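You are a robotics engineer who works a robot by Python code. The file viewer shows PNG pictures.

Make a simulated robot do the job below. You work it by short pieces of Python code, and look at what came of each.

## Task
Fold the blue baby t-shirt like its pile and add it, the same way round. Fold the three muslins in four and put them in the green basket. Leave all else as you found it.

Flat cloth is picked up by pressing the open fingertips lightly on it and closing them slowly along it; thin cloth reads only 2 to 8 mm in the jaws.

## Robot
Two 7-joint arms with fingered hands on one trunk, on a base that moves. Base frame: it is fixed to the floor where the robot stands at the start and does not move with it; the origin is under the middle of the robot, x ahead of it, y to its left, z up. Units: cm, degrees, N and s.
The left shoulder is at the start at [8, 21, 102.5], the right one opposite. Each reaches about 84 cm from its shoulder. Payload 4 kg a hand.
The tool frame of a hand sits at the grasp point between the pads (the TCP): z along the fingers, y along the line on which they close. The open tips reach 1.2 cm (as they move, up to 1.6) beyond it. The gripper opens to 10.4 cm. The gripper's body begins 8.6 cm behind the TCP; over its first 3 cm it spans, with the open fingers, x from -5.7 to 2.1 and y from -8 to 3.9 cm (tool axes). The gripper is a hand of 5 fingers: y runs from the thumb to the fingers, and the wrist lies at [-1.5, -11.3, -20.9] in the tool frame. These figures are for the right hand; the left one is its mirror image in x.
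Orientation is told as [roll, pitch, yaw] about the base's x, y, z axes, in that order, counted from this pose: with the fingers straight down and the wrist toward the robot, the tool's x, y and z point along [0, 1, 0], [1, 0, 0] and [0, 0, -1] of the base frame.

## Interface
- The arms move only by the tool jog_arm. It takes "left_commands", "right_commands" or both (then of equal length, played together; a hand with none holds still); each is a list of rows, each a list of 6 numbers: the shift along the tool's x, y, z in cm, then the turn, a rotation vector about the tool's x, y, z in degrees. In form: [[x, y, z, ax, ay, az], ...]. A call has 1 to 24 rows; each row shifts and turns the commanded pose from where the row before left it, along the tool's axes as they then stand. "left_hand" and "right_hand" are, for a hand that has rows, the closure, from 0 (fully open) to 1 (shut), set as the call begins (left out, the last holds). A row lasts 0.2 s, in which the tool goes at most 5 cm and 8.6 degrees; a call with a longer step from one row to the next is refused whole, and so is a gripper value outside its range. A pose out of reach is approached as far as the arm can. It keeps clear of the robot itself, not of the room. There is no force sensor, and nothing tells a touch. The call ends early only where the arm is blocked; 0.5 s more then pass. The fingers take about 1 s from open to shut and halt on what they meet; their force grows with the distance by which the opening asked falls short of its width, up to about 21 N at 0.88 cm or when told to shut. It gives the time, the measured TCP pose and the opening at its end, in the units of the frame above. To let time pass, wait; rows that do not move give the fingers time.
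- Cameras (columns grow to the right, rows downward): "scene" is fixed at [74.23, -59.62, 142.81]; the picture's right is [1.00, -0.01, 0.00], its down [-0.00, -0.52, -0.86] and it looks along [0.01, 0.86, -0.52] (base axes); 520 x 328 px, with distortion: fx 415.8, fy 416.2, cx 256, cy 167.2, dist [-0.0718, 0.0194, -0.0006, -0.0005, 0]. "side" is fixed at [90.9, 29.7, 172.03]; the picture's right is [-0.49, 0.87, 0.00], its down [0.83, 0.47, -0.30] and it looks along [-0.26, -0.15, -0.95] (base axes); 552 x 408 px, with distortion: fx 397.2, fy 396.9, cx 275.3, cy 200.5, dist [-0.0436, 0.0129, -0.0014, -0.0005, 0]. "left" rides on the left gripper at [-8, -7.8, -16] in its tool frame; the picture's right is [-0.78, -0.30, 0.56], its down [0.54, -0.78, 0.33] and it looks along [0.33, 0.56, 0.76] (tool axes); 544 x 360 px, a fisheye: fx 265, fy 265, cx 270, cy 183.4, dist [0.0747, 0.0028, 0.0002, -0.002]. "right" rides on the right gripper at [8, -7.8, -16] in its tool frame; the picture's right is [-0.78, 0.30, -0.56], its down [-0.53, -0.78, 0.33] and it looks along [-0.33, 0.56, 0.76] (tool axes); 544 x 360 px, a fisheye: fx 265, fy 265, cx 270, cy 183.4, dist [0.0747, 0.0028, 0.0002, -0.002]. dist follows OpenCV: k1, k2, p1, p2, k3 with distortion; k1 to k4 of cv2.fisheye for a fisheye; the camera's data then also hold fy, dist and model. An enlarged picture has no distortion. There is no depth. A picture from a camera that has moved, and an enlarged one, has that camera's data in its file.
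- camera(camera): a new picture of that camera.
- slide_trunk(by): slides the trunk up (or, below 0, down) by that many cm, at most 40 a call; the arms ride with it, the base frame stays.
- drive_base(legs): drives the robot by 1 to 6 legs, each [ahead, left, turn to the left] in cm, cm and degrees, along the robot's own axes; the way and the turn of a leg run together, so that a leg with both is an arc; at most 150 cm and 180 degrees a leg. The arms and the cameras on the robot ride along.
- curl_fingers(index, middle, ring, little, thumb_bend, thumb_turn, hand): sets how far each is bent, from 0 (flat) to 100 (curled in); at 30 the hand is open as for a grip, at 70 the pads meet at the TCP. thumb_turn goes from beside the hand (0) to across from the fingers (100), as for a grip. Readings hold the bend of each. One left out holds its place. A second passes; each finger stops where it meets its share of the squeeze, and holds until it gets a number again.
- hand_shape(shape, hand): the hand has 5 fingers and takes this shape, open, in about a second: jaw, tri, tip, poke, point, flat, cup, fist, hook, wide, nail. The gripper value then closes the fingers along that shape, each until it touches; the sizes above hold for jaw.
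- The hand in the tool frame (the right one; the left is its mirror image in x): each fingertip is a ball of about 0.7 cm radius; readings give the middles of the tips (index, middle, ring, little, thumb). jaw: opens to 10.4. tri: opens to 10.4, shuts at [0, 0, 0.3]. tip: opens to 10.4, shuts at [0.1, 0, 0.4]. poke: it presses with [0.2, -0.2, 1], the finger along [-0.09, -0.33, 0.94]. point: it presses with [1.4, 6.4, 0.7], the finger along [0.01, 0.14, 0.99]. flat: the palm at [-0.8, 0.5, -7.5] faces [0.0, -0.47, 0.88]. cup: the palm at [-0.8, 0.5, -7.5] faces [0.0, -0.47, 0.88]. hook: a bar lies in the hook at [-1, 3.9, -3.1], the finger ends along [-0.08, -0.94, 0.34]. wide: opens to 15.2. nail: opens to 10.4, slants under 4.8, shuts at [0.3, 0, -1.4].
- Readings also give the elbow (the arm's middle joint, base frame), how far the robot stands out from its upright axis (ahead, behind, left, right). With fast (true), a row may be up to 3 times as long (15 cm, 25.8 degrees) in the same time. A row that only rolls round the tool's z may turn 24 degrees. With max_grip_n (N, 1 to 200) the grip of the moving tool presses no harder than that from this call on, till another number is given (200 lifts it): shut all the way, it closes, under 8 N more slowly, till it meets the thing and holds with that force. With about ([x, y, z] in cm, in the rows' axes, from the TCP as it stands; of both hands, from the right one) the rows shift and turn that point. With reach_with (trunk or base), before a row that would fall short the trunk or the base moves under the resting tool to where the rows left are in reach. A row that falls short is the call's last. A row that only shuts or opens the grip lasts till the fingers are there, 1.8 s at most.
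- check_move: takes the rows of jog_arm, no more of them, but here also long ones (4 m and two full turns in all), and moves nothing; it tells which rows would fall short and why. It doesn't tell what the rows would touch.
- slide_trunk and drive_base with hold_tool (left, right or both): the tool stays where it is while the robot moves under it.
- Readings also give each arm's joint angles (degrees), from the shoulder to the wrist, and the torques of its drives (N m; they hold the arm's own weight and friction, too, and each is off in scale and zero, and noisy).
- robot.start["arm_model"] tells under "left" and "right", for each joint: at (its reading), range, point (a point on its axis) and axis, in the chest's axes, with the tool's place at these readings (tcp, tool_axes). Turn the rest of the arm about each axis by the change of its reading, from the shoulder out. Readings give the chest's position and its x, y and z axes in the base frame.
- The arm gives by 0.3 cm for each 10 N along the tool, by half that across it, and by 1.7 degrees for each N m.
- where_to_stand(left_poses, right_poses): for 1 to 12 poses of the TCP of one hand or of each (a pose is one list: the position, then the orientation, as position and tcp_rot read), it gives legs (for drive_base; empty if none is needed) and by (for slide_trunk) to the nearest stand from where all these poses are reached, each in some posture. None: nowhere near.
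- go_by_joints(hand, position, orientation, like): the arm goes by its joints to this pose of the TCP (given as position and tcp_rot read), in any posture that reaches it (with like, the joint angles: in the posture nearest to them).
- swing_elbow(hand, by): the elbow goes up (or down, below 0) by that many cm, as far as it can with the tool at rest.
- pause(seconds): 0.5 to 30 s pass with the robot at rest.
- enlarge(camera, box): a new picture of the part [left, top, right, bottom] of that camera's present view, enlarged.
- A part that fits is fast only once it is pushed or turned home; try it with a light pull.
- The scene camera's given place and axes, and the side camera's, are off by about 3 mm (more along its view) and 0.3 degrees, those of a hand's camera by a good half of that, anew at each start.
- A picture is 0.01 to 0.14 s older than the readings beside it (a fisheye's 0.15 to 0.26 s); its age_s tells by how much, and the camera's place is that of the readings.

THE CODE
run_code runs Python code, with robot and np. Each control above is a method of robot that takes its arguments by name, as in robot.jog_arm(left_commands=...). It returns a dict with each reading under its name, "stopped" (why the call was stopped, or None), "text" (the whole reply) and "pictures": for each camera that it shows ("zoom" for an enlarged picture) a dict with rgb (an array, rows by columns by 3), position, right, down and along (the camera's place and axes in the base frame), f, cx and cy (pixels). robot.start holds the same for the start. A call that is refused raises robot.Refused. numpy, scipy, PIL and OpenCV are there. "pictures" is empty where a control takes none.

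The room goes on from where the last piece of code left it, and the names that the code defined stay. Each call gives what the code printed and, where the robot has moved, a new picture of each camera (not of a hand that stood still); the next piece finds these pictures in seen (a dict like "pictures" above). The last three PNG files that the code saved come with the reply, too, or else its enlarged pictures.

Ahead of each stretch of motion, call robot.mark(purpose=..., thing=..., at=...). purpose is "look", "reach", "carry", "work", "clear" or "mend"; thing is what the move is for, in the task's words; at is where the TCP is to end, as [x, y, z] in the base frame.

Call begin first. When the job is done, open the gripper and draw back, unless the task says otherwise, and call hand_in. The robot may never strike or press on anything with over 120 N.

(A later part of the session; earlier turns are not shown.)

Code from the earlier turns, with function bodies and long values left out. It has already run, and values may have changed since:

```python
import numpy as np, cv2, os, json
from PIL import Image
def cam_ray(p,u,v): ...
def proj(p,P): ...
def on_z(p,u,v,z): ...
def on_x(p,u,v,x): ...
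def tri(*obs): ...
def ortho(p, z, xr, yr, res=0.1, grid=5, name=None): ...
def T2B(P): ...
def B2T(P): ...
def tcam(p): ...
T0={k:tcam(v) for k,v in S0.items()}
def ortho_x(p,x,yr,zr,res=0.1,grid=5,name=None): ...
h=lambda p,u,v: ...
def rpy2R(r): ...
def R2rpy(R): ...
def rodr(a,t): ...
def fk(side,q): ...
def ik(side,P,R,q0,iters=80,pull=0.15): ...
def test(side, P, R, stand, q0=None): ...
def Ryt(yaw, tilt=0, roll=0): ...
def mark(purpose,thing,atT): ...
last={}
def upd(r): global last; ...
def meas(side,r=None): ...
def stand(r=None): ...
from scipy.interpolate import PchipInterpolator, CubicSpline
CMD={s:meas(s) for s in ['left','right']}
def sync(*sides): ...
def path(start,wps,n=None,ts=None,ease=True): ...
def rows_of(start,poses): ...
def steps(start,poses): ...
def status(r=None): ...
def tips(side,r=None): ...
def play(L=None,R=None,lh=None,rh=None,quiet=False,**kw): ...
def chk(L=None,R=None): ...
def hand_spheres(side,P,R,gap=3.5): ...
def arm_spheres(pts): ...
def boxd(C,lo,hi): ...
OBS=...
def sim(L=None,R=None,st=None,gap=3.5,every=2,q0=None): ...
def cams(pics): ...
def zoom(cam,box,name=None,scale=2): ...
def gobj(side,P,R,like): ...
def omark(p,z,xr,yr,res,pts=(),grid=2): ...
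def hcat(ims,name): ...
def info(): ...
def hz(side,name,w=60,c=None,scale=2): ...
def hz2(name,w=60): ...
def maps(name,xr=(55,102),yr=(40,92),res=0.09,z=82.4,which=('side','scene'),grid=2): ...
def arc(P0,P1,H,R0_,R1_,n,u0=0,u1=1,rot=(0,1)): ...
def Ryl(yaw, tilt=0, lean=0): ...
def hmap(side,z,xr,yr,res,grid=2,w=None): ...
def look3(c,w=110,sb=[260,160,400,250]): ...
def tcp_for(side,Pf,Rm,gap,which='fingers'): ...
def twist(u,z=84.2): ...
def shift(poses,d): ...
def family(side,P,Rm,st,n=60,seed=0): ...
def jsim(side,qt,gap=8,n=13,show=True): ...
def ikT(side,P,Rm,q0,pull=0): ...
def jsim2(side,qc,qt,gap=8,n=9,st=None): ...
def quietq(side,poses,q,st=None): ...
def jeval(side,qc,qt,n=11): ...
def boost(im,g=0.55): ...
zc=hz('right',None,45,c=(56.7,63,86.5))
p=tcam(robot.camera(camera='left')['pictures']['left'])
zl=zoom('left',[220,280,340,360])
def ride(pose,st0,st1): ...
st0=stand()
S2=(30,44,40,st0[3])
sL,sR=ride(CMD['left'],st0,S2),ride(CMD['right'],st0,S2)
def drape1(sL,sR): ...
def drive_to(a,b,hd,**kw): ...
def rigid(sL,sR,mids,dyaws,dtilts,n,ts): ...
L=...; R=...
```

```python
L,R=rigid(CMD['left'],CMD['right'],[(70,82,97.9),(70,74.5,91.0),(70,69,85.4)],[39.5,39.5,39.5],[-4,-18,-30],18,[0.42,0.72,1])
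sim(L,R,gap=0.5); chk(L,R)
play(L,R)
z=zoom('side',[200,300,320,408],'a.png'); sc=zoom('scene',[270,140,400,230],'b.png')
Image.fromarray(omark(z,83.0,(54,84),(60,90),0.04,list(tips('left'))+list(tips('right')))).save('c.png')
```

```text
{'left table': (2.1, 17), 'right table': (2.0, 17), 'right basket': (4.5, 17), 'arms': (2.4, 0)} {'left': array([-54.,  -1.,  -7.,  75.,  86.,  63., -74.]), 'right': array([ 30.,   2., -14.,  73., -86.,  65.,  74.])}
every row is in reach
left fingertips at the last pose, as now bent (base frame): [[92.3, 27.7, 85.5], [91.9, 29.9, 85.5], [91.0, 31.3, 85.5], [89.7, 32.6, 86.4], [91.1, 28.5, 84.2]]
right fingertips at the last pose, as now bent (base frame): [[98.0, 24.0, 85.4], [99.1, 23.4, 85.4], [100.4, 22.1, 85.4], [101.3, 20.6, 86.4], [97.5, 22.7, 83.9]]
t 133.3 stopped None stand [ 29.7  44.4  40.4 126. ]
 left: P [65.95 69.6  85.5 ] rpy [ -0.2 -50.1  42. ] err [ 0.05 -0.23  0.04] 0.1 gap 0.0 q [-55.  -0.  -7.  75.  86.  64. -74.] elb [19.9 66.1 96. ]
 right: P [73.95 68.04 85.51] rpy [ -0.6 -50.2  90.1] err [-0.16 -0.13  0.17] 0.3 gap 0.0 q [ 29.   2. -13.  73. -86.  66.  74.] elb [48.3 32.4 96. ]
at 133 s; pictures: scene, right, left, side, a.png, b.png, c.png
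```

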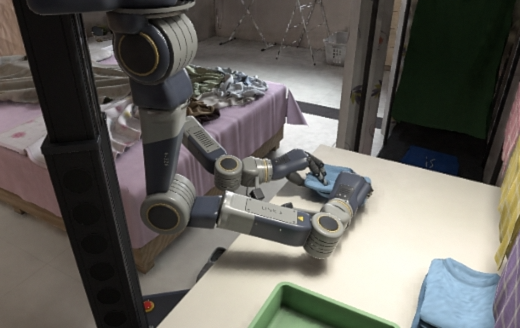

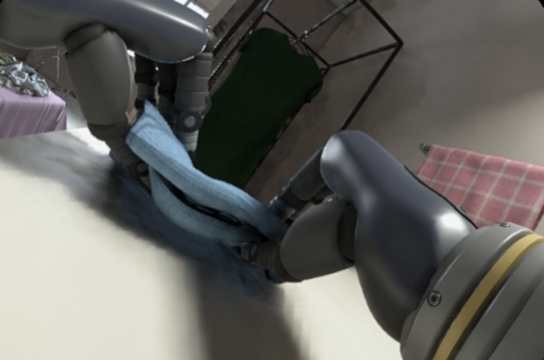

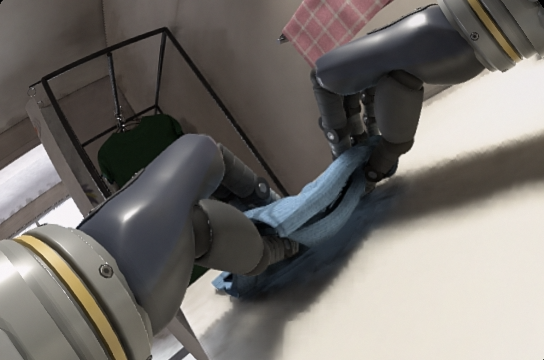

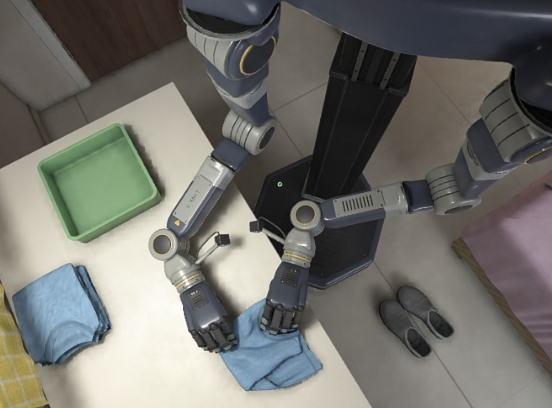

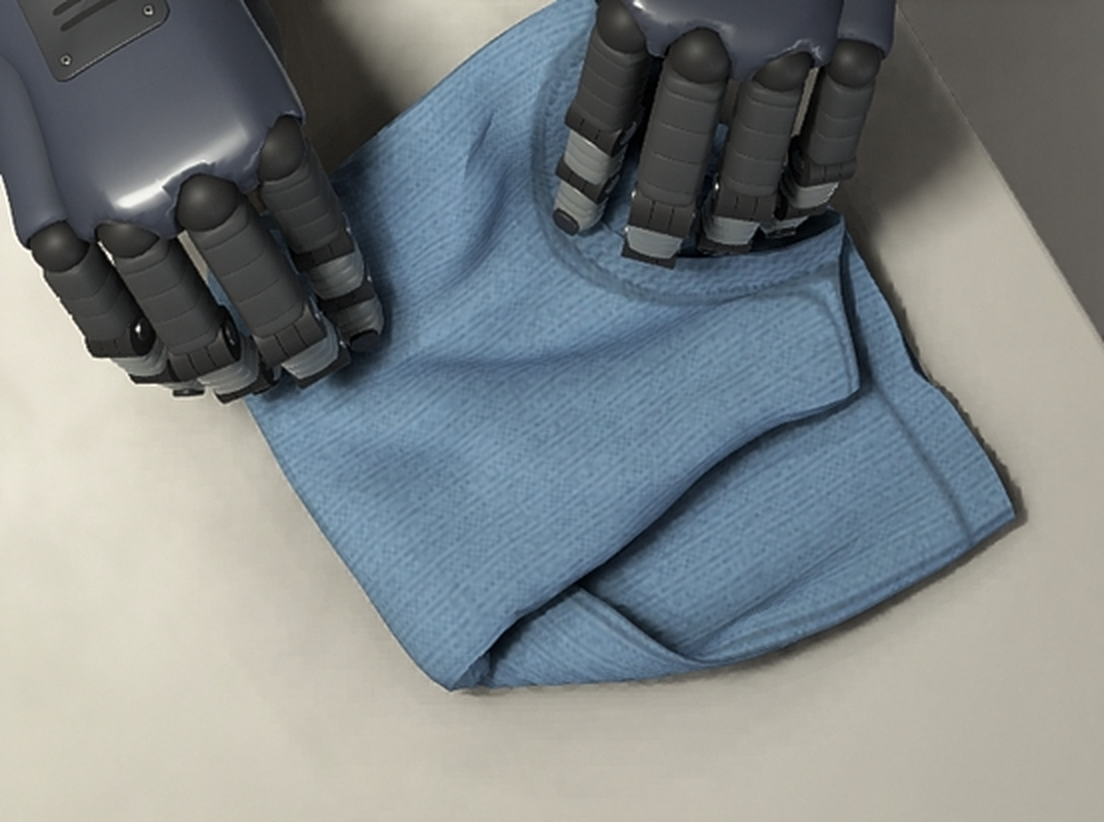

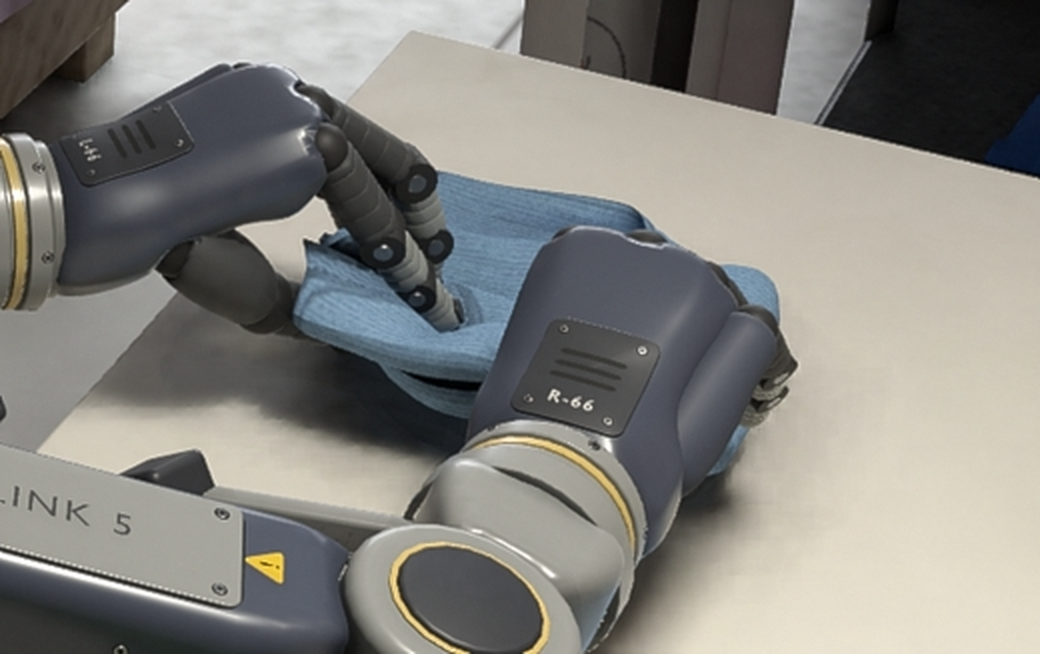

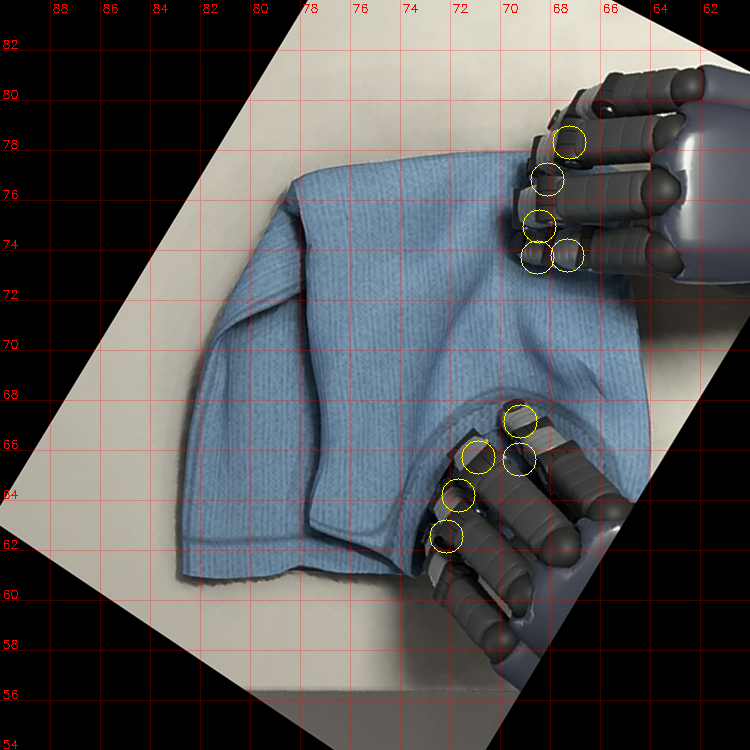

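```python
sL,sR=CMD['left'],CMD['right']
L,R=rigid(sL,sR,[(70,68.8,85.45),(69.6,61,85.7),(68,57,92)],[0,0,-3],[0,0,4],12,[0.25,0.72,1])
sim(L,R,gap=3); chk(L,R)
play(L,R,lh=0.72,rh=0.72)
z=zoom('side',[200,290,330,408],'a.png'); sc=zoom('scene',[270,140,400,230],'b.png')
Image.fromarray(omark(z,83.0,(54,84),(58,88),0.04)).save('c.png')
```

```text
{'left table': (1.5, 0), 'right table': (1.4, 0), 'right basket': (-2.2, 8), 'arms': (-0.5, 11)} {'left': array([-64.,   5., -22.,  80.,  90.,  84., -84.]), 'right': array([ 39., -10.,   3.,  93., -88.,  89.,  83.])}
every row is in reach
left fingertips at the last pose, as now bent (base frame): [[84.8, 18.4, 92.1], [84.4, 20.5, 92.1], [83.6, 22.0, 92.0], [82.4, 23.3, 92.9], [83.6, 19.2, 90.7]]
right fingertips at the last pose, as now bent (base frame): [[90.2, 14.2, 92.0], [91.2, 13.5, 91.9], [92.5, 12.3, 92.0], [93.3, 10.7, 93.0], [89.7, 13.3, 90.3]]
t 137.6 stopped None stand [ 29.7  44.3  40.4 126. ]
 left: P [63.97 57.77 92.13] rpy [  0.2 -54.   38.4] err [ 0.02 -0.27  0.07] 0.4 gap 2.91 q [-67.   5. -18.  80.  90.  84. -85.] elb [23.2 65.8 95.7]
 right: P [72.09 56.06 92.07] rpy [ -0.2 -53.9  86.8] err [0.03 0.1  0.13] 0.1 gap 2.89 q [ 41. -10.   2.  93. -89.  89.  83.] elb [42.1 33.7 96.9]
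at 138 s; pictures: scene, right, left, side, a.png, b.png, c.png
```

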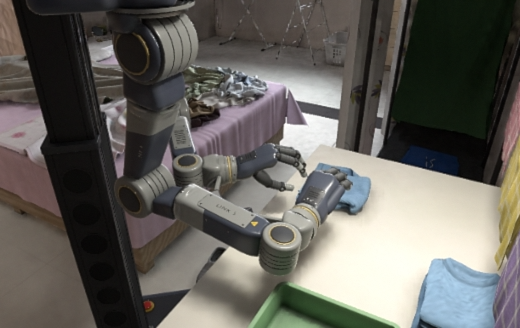

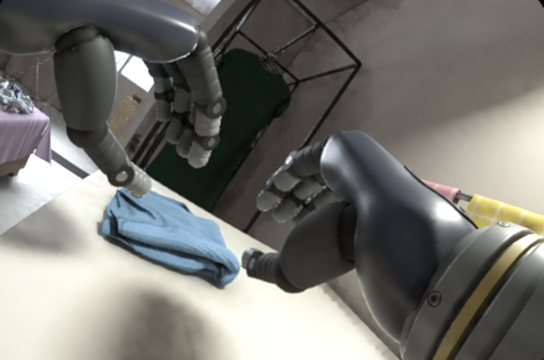

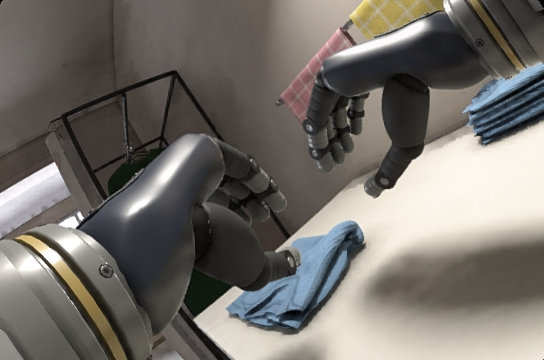

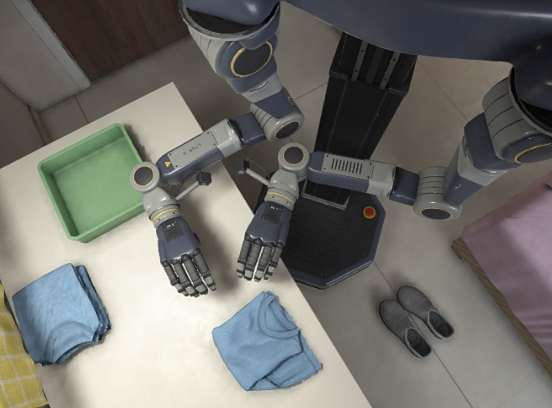

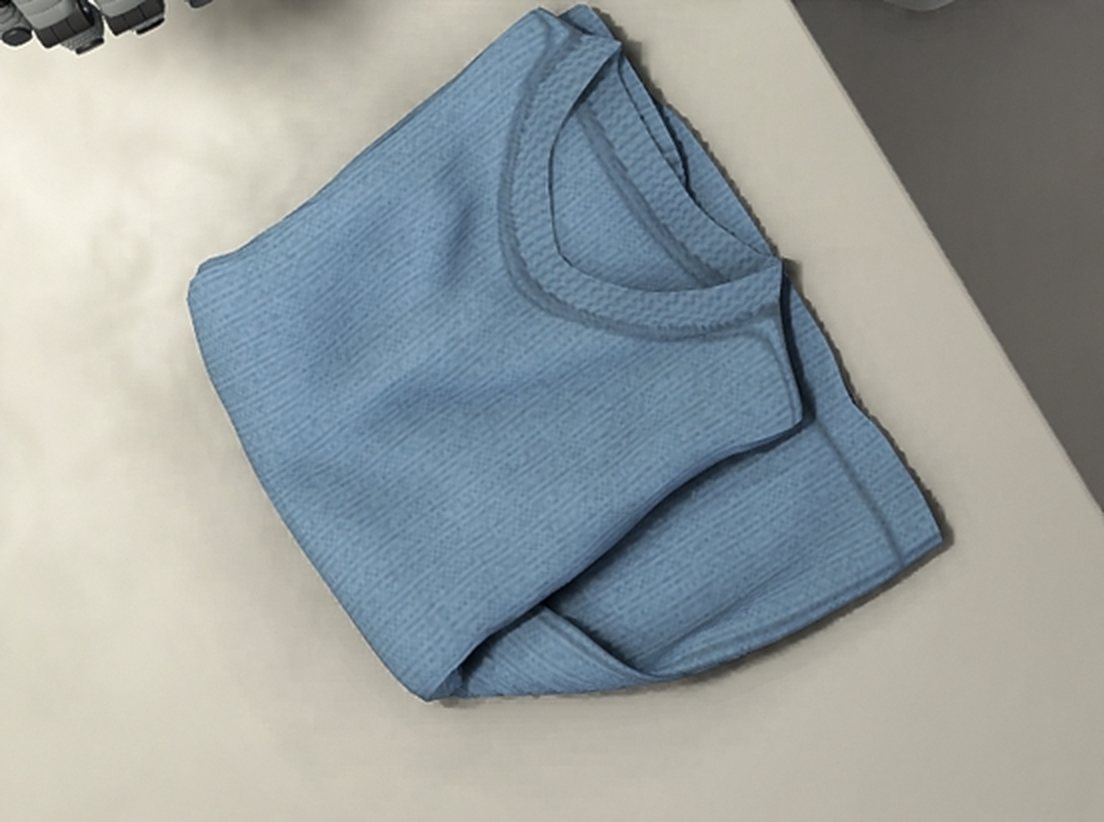

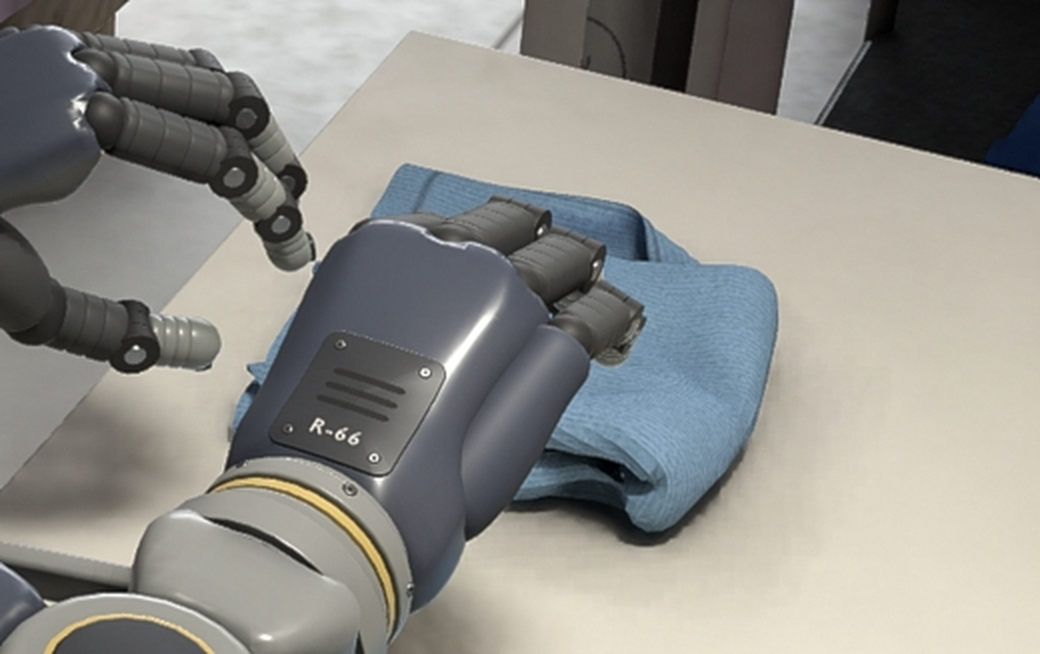

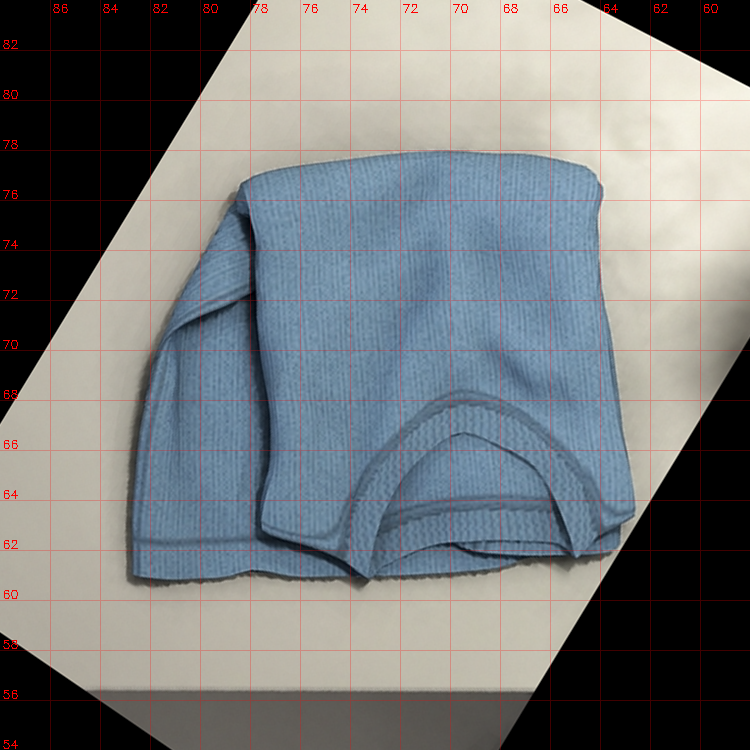

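```python
pn=cams(robot.camera(camera='side')['pictures'])['side']; ps=cams(robot.camera(camera='scene')['pictures'])['scene']
hcat([ortho(T0['side'],89,(66,100),(4,38),0.08),ortho(pn,89,(66,100),(4,38),0.08)],'a.png')
zb=zoom('scene',[240,270,400,328],'b.png'); zs_=zoom('side',[30,110,175,250],'c.png')
```

```text
at 138 s; pictures: a.png, b.png, c.png
```

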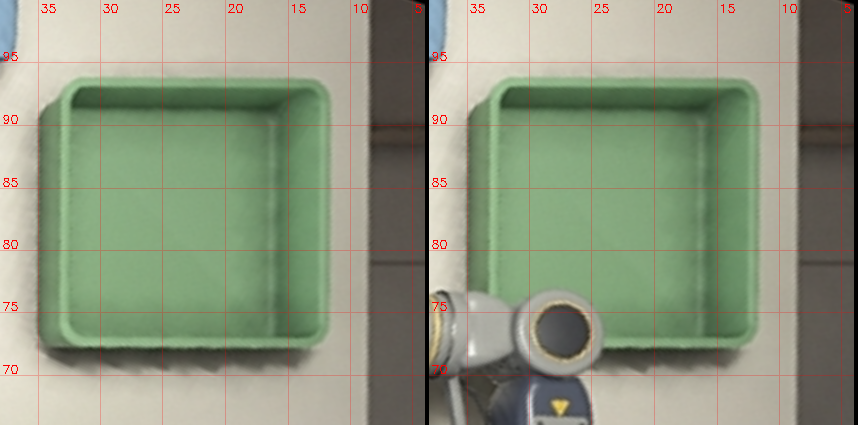

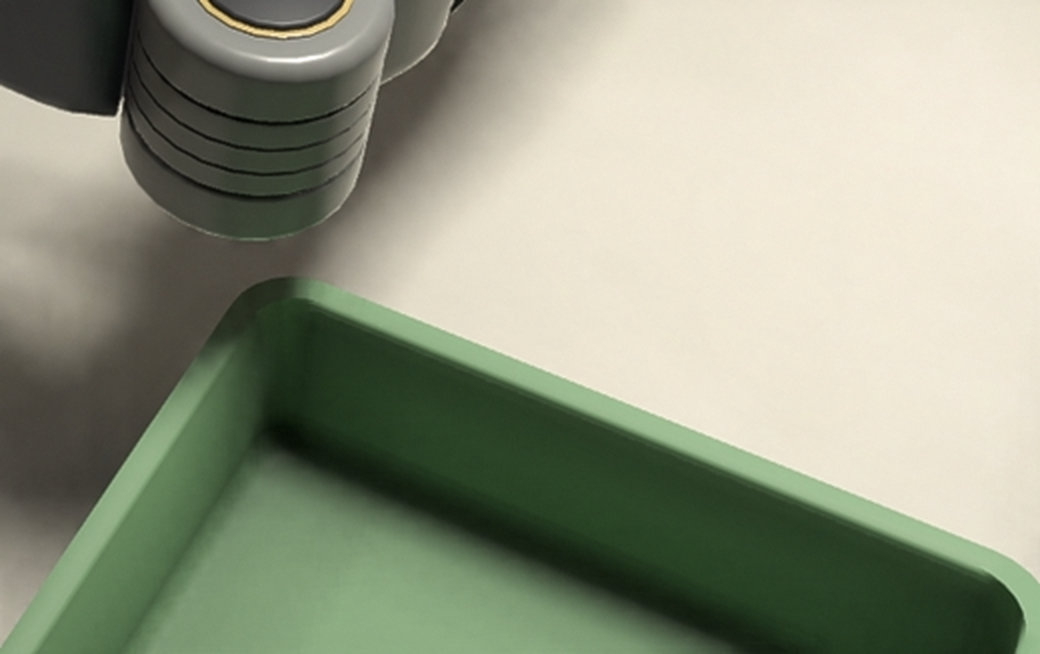

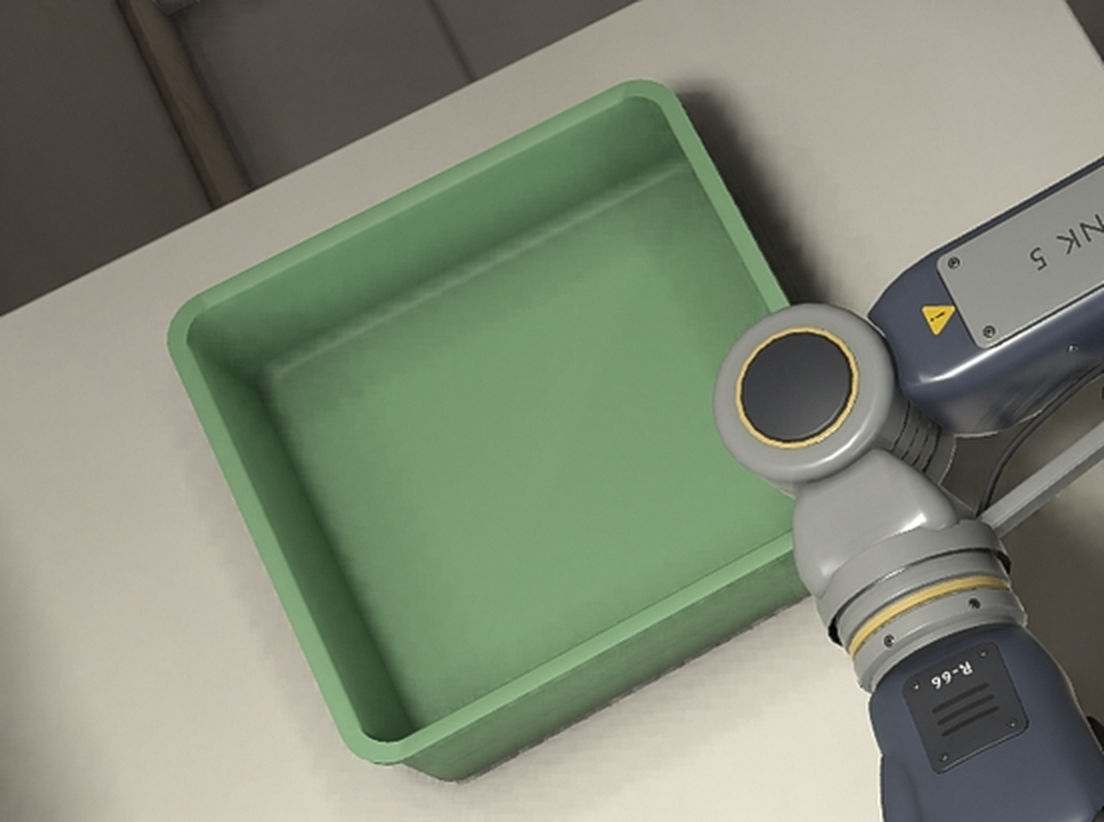

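```python
print('rim',tri(h(zb,1012,590),h(zs_,385,742)))
OBS['basket']=((72,11.5,82),(93.8,33.3,89))
import io,contextlib
_sim=sim
def sim(L=None,R=None,st=None,gap=3.5,every=1,q0=None,lim=0.3,gate=True,ignore=()):
    buf=io.StringIO()
    with contextlib.redirect_stdout(buf): q=_sim(L,R,st,gap,every,q0)
    txt=buf.getvalue(); print(txt.strip())
    d=eval(txt[:txt.index('}')+1])
    bad={k:v for k,v in d.items() if not any(w in k for w in ('margin','bend','reach')) and v[0]<lim and k not in ignore}
    if bad and gate: raise RuntimeError(f'clearance {bad}')
    return q
L=path(CMD['left'],[((57,68,97),Ryt(36,54)),((47,88,96),Ryt(36,56))],n=11,ts=[0.4,1])
R=path(CMD['right'],[((70,60,99),Ryt(78,48)),((67,64,106),Ryt(62,36))],n=11,ts=[0.55,1])
q=sim(L,R,gap=3,gate=False,ignore=('arms',))
st=stand(); Rz_=rodr([0,0,1],np.radians(st[2])); o_=np.array([st[0],st[1],st[3]])
for tgt in [((64,76,100),Ryt(85,5)),((64,72,102),Ryt(75,10))]:
    fam=[f for f in family('right',*tgt,st,100) if f[1]>20 and f[0][5]<0 and abs(f[0][4])<90]
    ev=sorted([(jeval('right',q['right'],f[0]),tuple(f[0].round(0)),tuple(f[2].round(0))) for f in fam])
    for e in ev[:4]+ev[-1:]: print(np.round(e[0],1),np.array(e[1]),np.array(e[2]))
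```

```text
rim (array([93. , 31.7, 87.7]), [0.03, 0.03])
{'left margin': (17.8, 10), 'right margin': (3.1, 10), 'right basket': (2.0, 0), 'arms': (0.6, 0)} {'left': array([-53., -48.,  26., 113.,  66.,  33., -42.]), 'right': array([  51.,  -25.,  -51.,  139., -161.,   59.,  143.])}
[20.5 13.2  5.4  0. ] [  3.  31. -33. 104.  25. -87.  -4.] [61. 41. 99.]
[20.5 13.2  5.4  0. ] [-10.  28. -16. 104.  19. -90. -11.] [58. 43. 99.]
[20.6 13.2  5.4  0. ] [-14.  28. -11. 104.  18. -91. -12.] [57. 43. 99.]
[20.8 13.2  5.4  0. ] [ 10.  34. -42. 104.  28. -85.  -0.] [ 63.  40. 100.]
[44.2 13.2  5.4  0. ] [-76.  75.  92. 104. -35. -80. -76.] [ 35.  58. 118.]
[21.9 14.8  5.4  0. ] [-13.  20. -11. 118.  11. -91.  -5.] [55. 40. 97.]
[22.  14.8  5.4  0. ] [ -0.  22. -26. 118.  14. -90.  -0.] [57. 39. 97.]
[22.1 14.8  5.4  0. ] [-24.  20.   1. 118.   9. -91.  -8.] [53. 41. 97.]
[22.2 14.8  5.4  0. ] [-25.  20.   3. 118.   8. -91.  -9.] [53. 41. 97.]
[44.7 14.8  5.4  0. ] [-83.  74.  94. 118. -30. -78. -73.] [ 32.  56. 118.]
at 138 s; pictures: none, as the robot has not moved
```

```python
import inspect
print(status())
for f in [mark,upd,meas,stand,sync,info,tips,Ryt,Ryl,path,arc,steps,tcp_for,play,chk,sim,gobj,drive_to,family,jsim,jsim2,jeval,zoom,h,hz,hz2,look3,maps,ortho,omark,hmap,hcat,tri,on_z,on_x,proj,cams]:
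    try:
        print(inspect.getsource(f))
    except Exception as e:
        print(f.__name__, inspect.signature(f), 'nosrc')
```

```text
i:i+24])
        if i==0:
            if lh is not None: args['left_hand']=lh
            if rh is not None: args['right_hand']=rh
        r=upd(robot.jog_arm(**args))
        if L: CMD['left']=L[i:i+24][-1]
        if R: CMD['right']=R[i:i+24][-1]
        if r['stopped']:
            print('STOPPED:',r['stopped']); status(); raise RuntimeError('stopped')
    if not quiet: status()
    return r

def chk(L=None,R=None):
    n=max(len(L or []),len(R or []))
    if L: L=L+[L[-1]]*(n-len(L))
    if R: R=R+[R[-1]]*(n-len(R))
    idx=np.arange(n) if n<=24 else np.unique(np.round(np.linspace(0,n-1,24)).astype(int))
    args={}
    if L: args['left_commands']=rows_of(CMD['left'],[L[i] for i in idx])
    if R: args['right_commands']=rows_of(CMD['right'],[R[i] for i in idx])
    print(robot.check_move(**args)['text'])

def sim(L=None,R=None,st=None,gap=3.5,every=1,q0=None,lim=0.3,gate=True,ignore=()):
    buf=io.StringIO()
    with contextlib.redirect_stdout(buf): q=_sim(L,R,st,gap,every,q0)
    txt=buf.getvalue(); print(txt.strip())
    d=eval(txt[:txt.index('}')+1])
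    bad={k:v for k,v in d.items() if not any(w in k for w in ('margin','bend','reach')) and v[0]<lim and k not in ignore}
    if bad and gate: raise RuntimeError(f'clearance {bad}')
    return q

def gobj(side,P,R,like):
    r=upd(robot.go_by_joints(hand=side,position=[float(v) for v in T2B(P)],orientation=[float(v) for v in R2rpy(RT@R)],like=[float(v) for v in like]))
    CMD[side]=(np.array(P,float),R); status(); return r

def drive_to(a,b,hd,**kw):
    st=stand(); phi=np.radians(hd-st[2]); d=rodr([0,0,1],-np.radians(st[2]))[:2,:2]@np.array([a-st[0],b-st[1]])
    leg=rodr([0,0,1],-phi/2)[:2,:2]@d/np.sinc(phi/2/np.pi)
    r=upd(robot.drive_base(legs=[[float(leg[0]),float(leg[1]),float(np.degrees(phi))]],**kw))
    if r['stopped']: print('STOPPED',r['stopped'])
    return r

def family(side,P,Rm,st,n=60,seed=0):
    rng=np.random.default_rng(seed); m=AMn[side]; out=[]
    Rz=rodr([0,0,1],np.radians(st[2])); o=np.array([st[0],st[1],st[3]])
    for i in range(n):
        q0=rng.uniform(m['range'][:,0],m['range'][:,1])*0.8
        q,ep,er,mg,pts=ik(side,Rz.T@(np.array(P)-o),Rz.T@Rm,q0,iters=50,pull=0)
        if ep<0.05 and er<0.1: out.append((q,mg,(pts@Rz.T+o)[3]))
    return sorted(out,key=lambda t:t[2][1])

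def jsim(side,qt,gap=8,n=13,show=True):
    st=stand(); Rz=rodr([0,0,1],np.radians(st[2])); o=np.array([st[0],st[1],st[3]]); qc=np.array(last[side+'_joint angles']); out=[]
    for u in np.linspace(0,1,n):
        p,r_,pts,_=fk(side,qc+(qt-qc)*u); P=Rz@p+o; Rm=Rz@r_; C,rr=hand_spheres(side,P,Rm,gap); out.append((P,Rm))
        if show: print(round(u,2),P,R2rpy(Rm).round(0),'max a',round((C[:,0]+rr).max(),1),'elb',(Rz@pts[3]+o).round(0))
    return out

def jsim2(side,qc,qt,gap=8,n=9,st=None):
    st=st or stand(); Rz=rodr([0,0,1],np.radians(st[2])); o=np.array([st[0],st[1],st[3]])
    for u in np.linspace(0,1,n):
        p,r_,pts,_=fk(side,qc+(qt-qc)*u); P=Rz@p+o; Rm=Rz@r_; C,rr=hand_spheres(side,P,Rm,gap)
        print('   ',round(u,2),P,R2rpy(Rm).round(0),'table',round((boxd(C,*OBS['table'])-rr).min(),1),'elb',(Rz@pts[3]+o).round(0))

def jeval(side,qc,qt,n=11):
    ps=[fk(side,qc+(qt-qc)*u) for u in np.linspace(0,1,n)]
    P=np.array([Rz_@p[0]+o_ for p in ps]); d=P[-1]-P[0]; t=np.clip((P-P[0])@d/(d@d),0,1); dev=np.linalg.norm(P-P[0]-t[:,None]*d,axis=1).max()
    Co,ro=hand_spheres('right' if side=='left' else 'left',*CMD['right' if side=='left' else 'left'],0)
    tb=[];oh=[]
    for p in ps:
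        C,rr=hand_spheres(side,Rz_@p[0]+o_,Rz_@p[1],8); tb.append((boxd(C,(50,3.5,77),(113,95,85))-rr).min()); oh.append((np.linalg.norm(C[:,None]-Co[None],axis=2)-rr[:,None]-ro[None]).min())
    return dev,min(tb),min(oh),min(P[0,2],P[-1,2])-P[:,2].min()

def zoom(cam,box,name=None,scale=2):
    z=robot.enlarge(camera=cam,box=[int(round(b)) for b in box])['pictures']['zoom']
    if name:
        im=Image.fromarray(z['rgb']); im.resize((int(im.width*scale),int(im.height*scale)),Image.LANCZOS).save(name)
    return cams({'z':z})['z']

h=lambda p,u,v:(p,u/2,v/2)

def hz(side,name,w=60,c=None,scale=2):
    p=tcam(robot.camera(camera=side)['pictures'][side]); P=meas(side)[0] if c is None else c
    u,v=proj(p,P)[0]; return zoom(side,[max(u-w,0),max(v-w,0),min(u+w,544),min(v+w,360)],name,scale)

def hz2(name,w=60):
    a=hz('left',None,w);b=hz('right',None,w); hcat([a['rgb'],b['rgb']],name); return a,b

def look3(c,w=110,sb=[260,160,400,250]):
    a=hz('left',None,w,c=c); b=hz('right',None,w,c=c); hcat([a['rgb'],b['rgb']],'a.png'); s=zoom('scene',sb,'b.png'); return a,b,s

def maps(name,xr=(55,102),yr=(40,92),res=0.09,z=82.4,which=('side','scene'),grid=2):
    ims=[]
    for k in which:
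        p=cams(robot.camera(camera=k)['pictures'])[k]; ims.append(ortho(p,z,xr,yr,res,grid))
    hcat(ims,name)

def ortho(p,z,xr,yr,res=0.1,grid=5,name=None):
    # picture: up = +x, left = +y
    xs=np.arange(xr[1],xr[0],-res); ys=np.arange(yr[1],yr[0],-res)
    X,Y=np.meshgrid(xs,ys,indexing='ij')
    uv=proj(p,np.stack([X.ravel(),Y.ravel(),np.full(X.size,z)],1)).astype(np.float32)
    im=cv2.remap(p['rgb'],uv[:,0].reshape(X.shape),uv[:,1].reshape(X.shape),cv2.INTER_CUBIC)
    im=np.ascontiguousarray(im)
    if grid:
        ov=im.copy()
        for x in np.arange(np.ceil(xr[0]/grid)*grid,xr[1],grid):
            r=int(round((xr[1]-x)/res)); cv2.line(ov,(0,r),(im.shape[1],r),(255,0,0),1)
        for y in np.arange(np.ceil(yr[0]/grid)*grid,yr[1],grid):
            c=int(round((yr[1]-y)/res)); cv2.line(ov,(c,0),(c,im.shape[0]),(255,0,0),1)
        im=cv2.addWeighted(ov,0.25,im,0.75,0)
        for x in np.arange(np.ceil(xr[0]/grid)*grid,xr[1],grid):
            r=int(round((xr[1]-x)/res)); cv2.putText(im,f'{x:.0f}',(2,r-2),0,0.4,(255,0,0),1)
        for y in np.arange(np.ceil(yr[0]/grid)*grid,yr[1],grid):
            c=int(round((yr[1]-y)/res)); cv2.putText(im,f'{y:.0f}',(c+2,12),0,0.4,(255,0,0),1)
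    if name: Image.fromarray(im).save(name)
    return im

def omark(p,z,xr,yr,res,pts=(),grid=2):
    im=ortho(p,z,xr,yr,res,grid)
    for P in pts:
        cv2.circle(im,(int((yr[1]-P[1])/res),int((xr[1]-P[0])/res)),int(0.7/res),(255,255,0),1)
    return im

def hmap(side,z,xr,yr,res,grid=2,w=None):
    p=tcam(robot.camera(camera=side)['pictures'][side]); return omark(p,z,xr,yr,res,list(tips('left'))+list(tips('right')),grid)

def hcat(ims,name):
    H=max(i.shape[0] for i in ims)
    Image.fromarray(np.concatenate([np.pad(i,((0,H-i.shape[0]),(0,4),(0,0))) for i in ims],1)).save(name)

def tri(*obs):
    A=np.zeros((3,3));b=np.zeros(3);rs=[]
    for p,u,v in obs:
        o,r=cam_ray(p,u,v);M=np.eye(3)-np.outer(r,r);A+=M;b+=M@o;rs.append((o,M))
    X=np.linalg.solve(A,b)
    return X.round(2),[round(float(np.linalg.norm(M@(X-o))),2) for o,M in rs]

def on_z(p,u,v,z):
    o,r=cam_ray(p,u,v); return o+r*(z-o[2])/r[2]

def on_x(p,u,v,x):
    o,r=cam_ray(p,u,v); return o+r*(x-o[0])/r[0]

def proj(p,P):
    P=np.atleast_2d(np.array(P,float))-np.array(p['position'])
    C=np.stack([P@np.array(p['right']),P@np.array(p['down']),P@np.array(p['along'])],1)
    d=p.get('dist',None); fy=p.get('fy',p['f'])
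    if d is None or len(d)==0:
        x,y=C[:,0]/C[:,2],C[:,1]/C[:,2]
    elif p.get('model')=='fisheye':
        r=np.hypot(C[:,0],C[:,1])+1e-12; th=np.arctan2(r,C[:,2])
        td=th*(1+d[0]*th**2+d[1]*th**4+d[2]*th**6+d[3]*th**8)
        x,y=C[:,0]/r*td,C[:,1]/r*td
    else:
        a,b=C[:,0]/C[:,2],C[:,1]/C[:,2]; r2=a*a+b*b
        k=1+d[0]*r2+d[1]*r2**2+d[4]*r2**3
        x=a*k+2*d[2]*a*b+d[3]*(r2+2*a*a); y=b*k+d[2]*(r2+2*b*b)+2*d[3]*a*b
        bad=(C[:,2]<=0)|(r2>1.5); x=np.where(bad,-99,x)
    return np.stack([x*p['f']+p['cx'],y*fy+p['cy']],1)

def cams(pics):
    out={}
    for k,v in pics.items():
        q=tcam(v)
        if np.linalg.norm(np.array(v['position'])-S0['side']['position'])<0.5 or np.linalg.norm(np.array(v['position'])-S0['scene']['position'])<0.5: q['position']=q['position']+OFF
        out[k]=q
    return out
at 138 s; pictures: none, as the robot has not moved
```

```python
ps=robot.camera(camera='scene')['pictures']['scene']; pd=robot.camera(camera='side')['pictures']['side']
hcat([cv2.resize(ps['rgb'],None,fx=1.6,fy=1.6,interpolation=cv2.INTER_CUBIC),cv2.resize(pd['rgb'],None,fx=1.6,fy=1.6,interpolation=cv2.INTER_CUBIC)],'a.png')
maps('b.png',xr=(54,90),yr=(52,92),res=0.06)
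a,b=hz2('c.png',w=150)
```

```text
at 138 s; pictures: a.png, b.png, c.png
```

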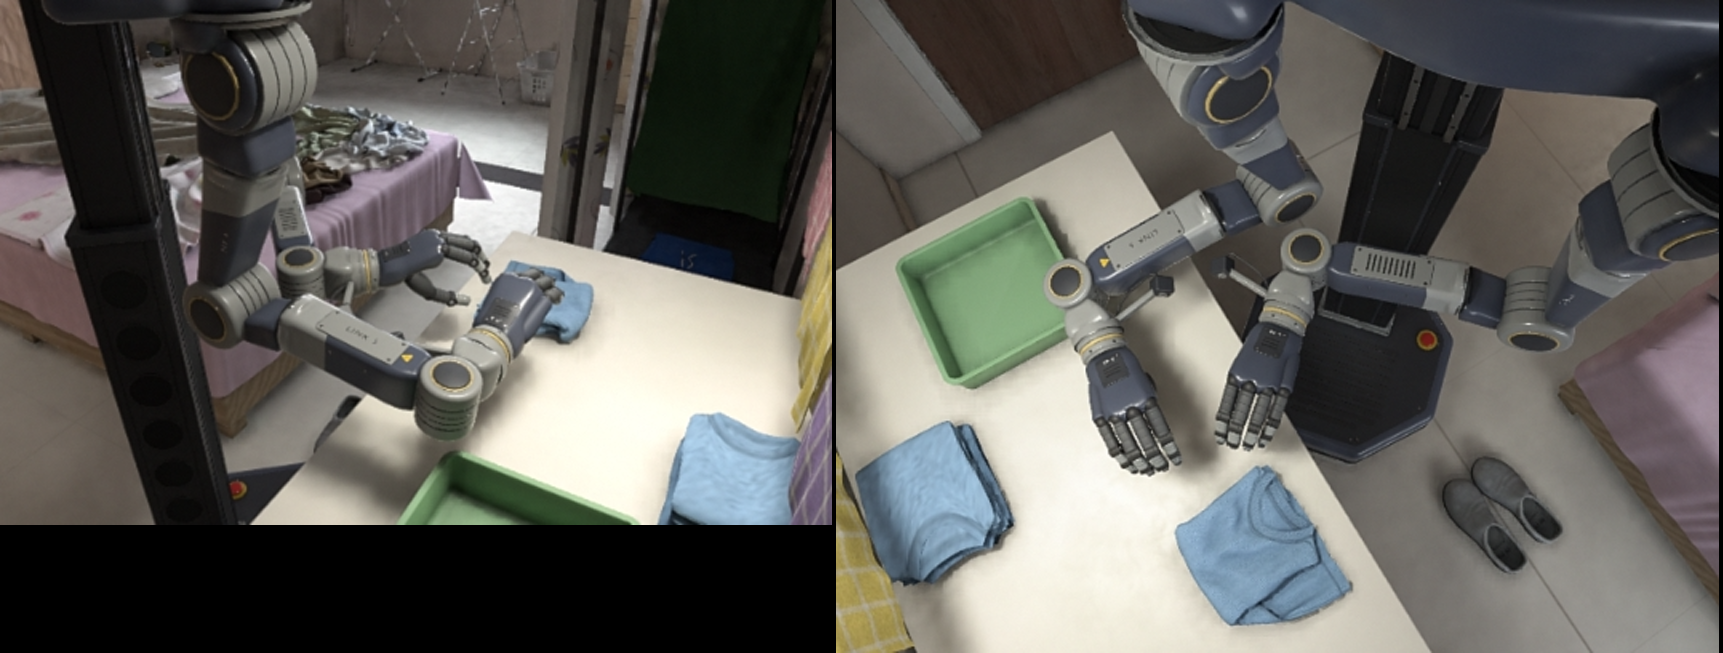

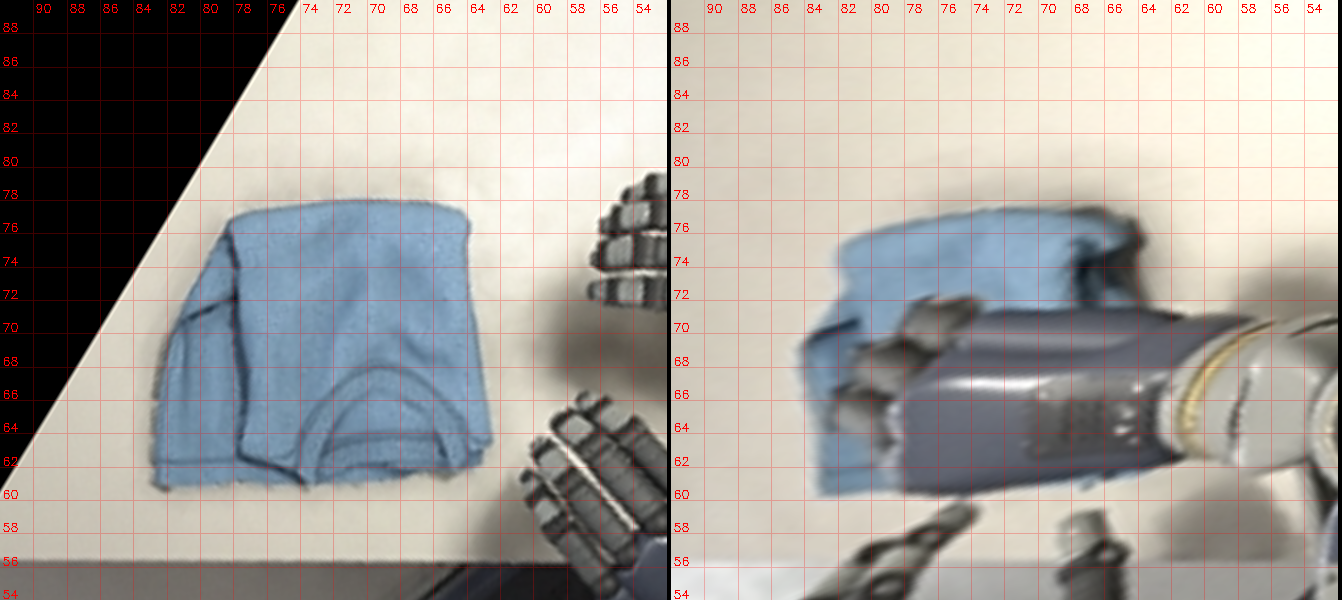

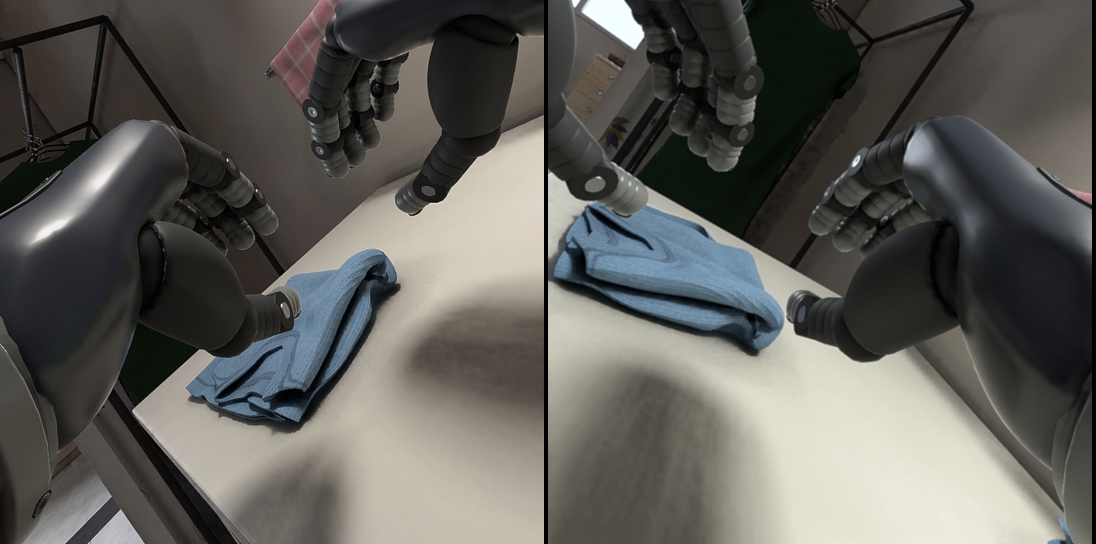

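```python
z1=zoom('side',[195,275,335,405],'a.png')
z2=zoom('side',[0,250,125,375],'b.png')
z3=hz('right','c.png',w=80,c=np.array([69,72,83]))
print(last['text'])
```

```text
t: 137.6
left_position: [84.02, 19.22, 92.13]
left_tcp_rot: [0.2, -54.0, 9.2]
left_finger_gap: 2.91
left_shape: jaw
left_bend: [59.0, 59.0, 59.0, 59.0, 59.0, 100.0]
left_fingertips: [[-0.55, 2.16, 0.37], [1.07, 2.28, 0.38], [2.88, 2.26, 0.01], [4.35, 2.36, -1.25], [0.0, -2.33, 0.3]]
left_joint angles: [-67.1, 5.2, -18.4, 79.8, 90.0, 83.7, -84.7]
left_joint torques: [1.07, 6.04, 1.51, 6.02, -1.41, 0.15, -0.01]
left_elbow: [52.31, 46.13, 95.69]
right_position: [90.28, 13.77, 92.07]
right_tcp_rot: [-0.2, -53.9, 57.6]
right_finger_gap: 2.89
right_shape: jaw
right_bend: [59.0, 59.0, 59.0, 59.0, 60.0, 100.0]
right_fingertips: [[0.62, 2.23, 0.37], [-1.12, 2.12, 0.39], [-2.75, 2.2, -0.07], [-4.16, 2.51, -1.08], [0.07, -2.31, 0.29]]
right_joint angles: [40.7, -10.2, 1.7, 93.3, -88.6, 88.9, 82.8]
right_joint torques: [-0.6, 1.64, -0.12, 4.96, 0.99, 0.11, 0.04]
right_elbow: [53.14, 8.89, 96.89]
left joints allow a turn about the tool's z of: [60.0, -10.0]
right joints allow a turn about the tool's z of: [30.0, -180.0]
trunk travel left (down, up): [-63.6, 20.4]
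robot x, y, heading: [47.38, 23.9, 11.2]
stands out: [44.3, 27.0, 29.4, 41.8]
chest position: [47.56, 24.18, 126.01]
chest axes: [[0.9814, 0.1922, -0.0011], [-0.1922, 0.9814, 0.0007], [0.0012, -0.0005, 1.0]]
at 138 s; pictures: a.png, b.png, c.png
```

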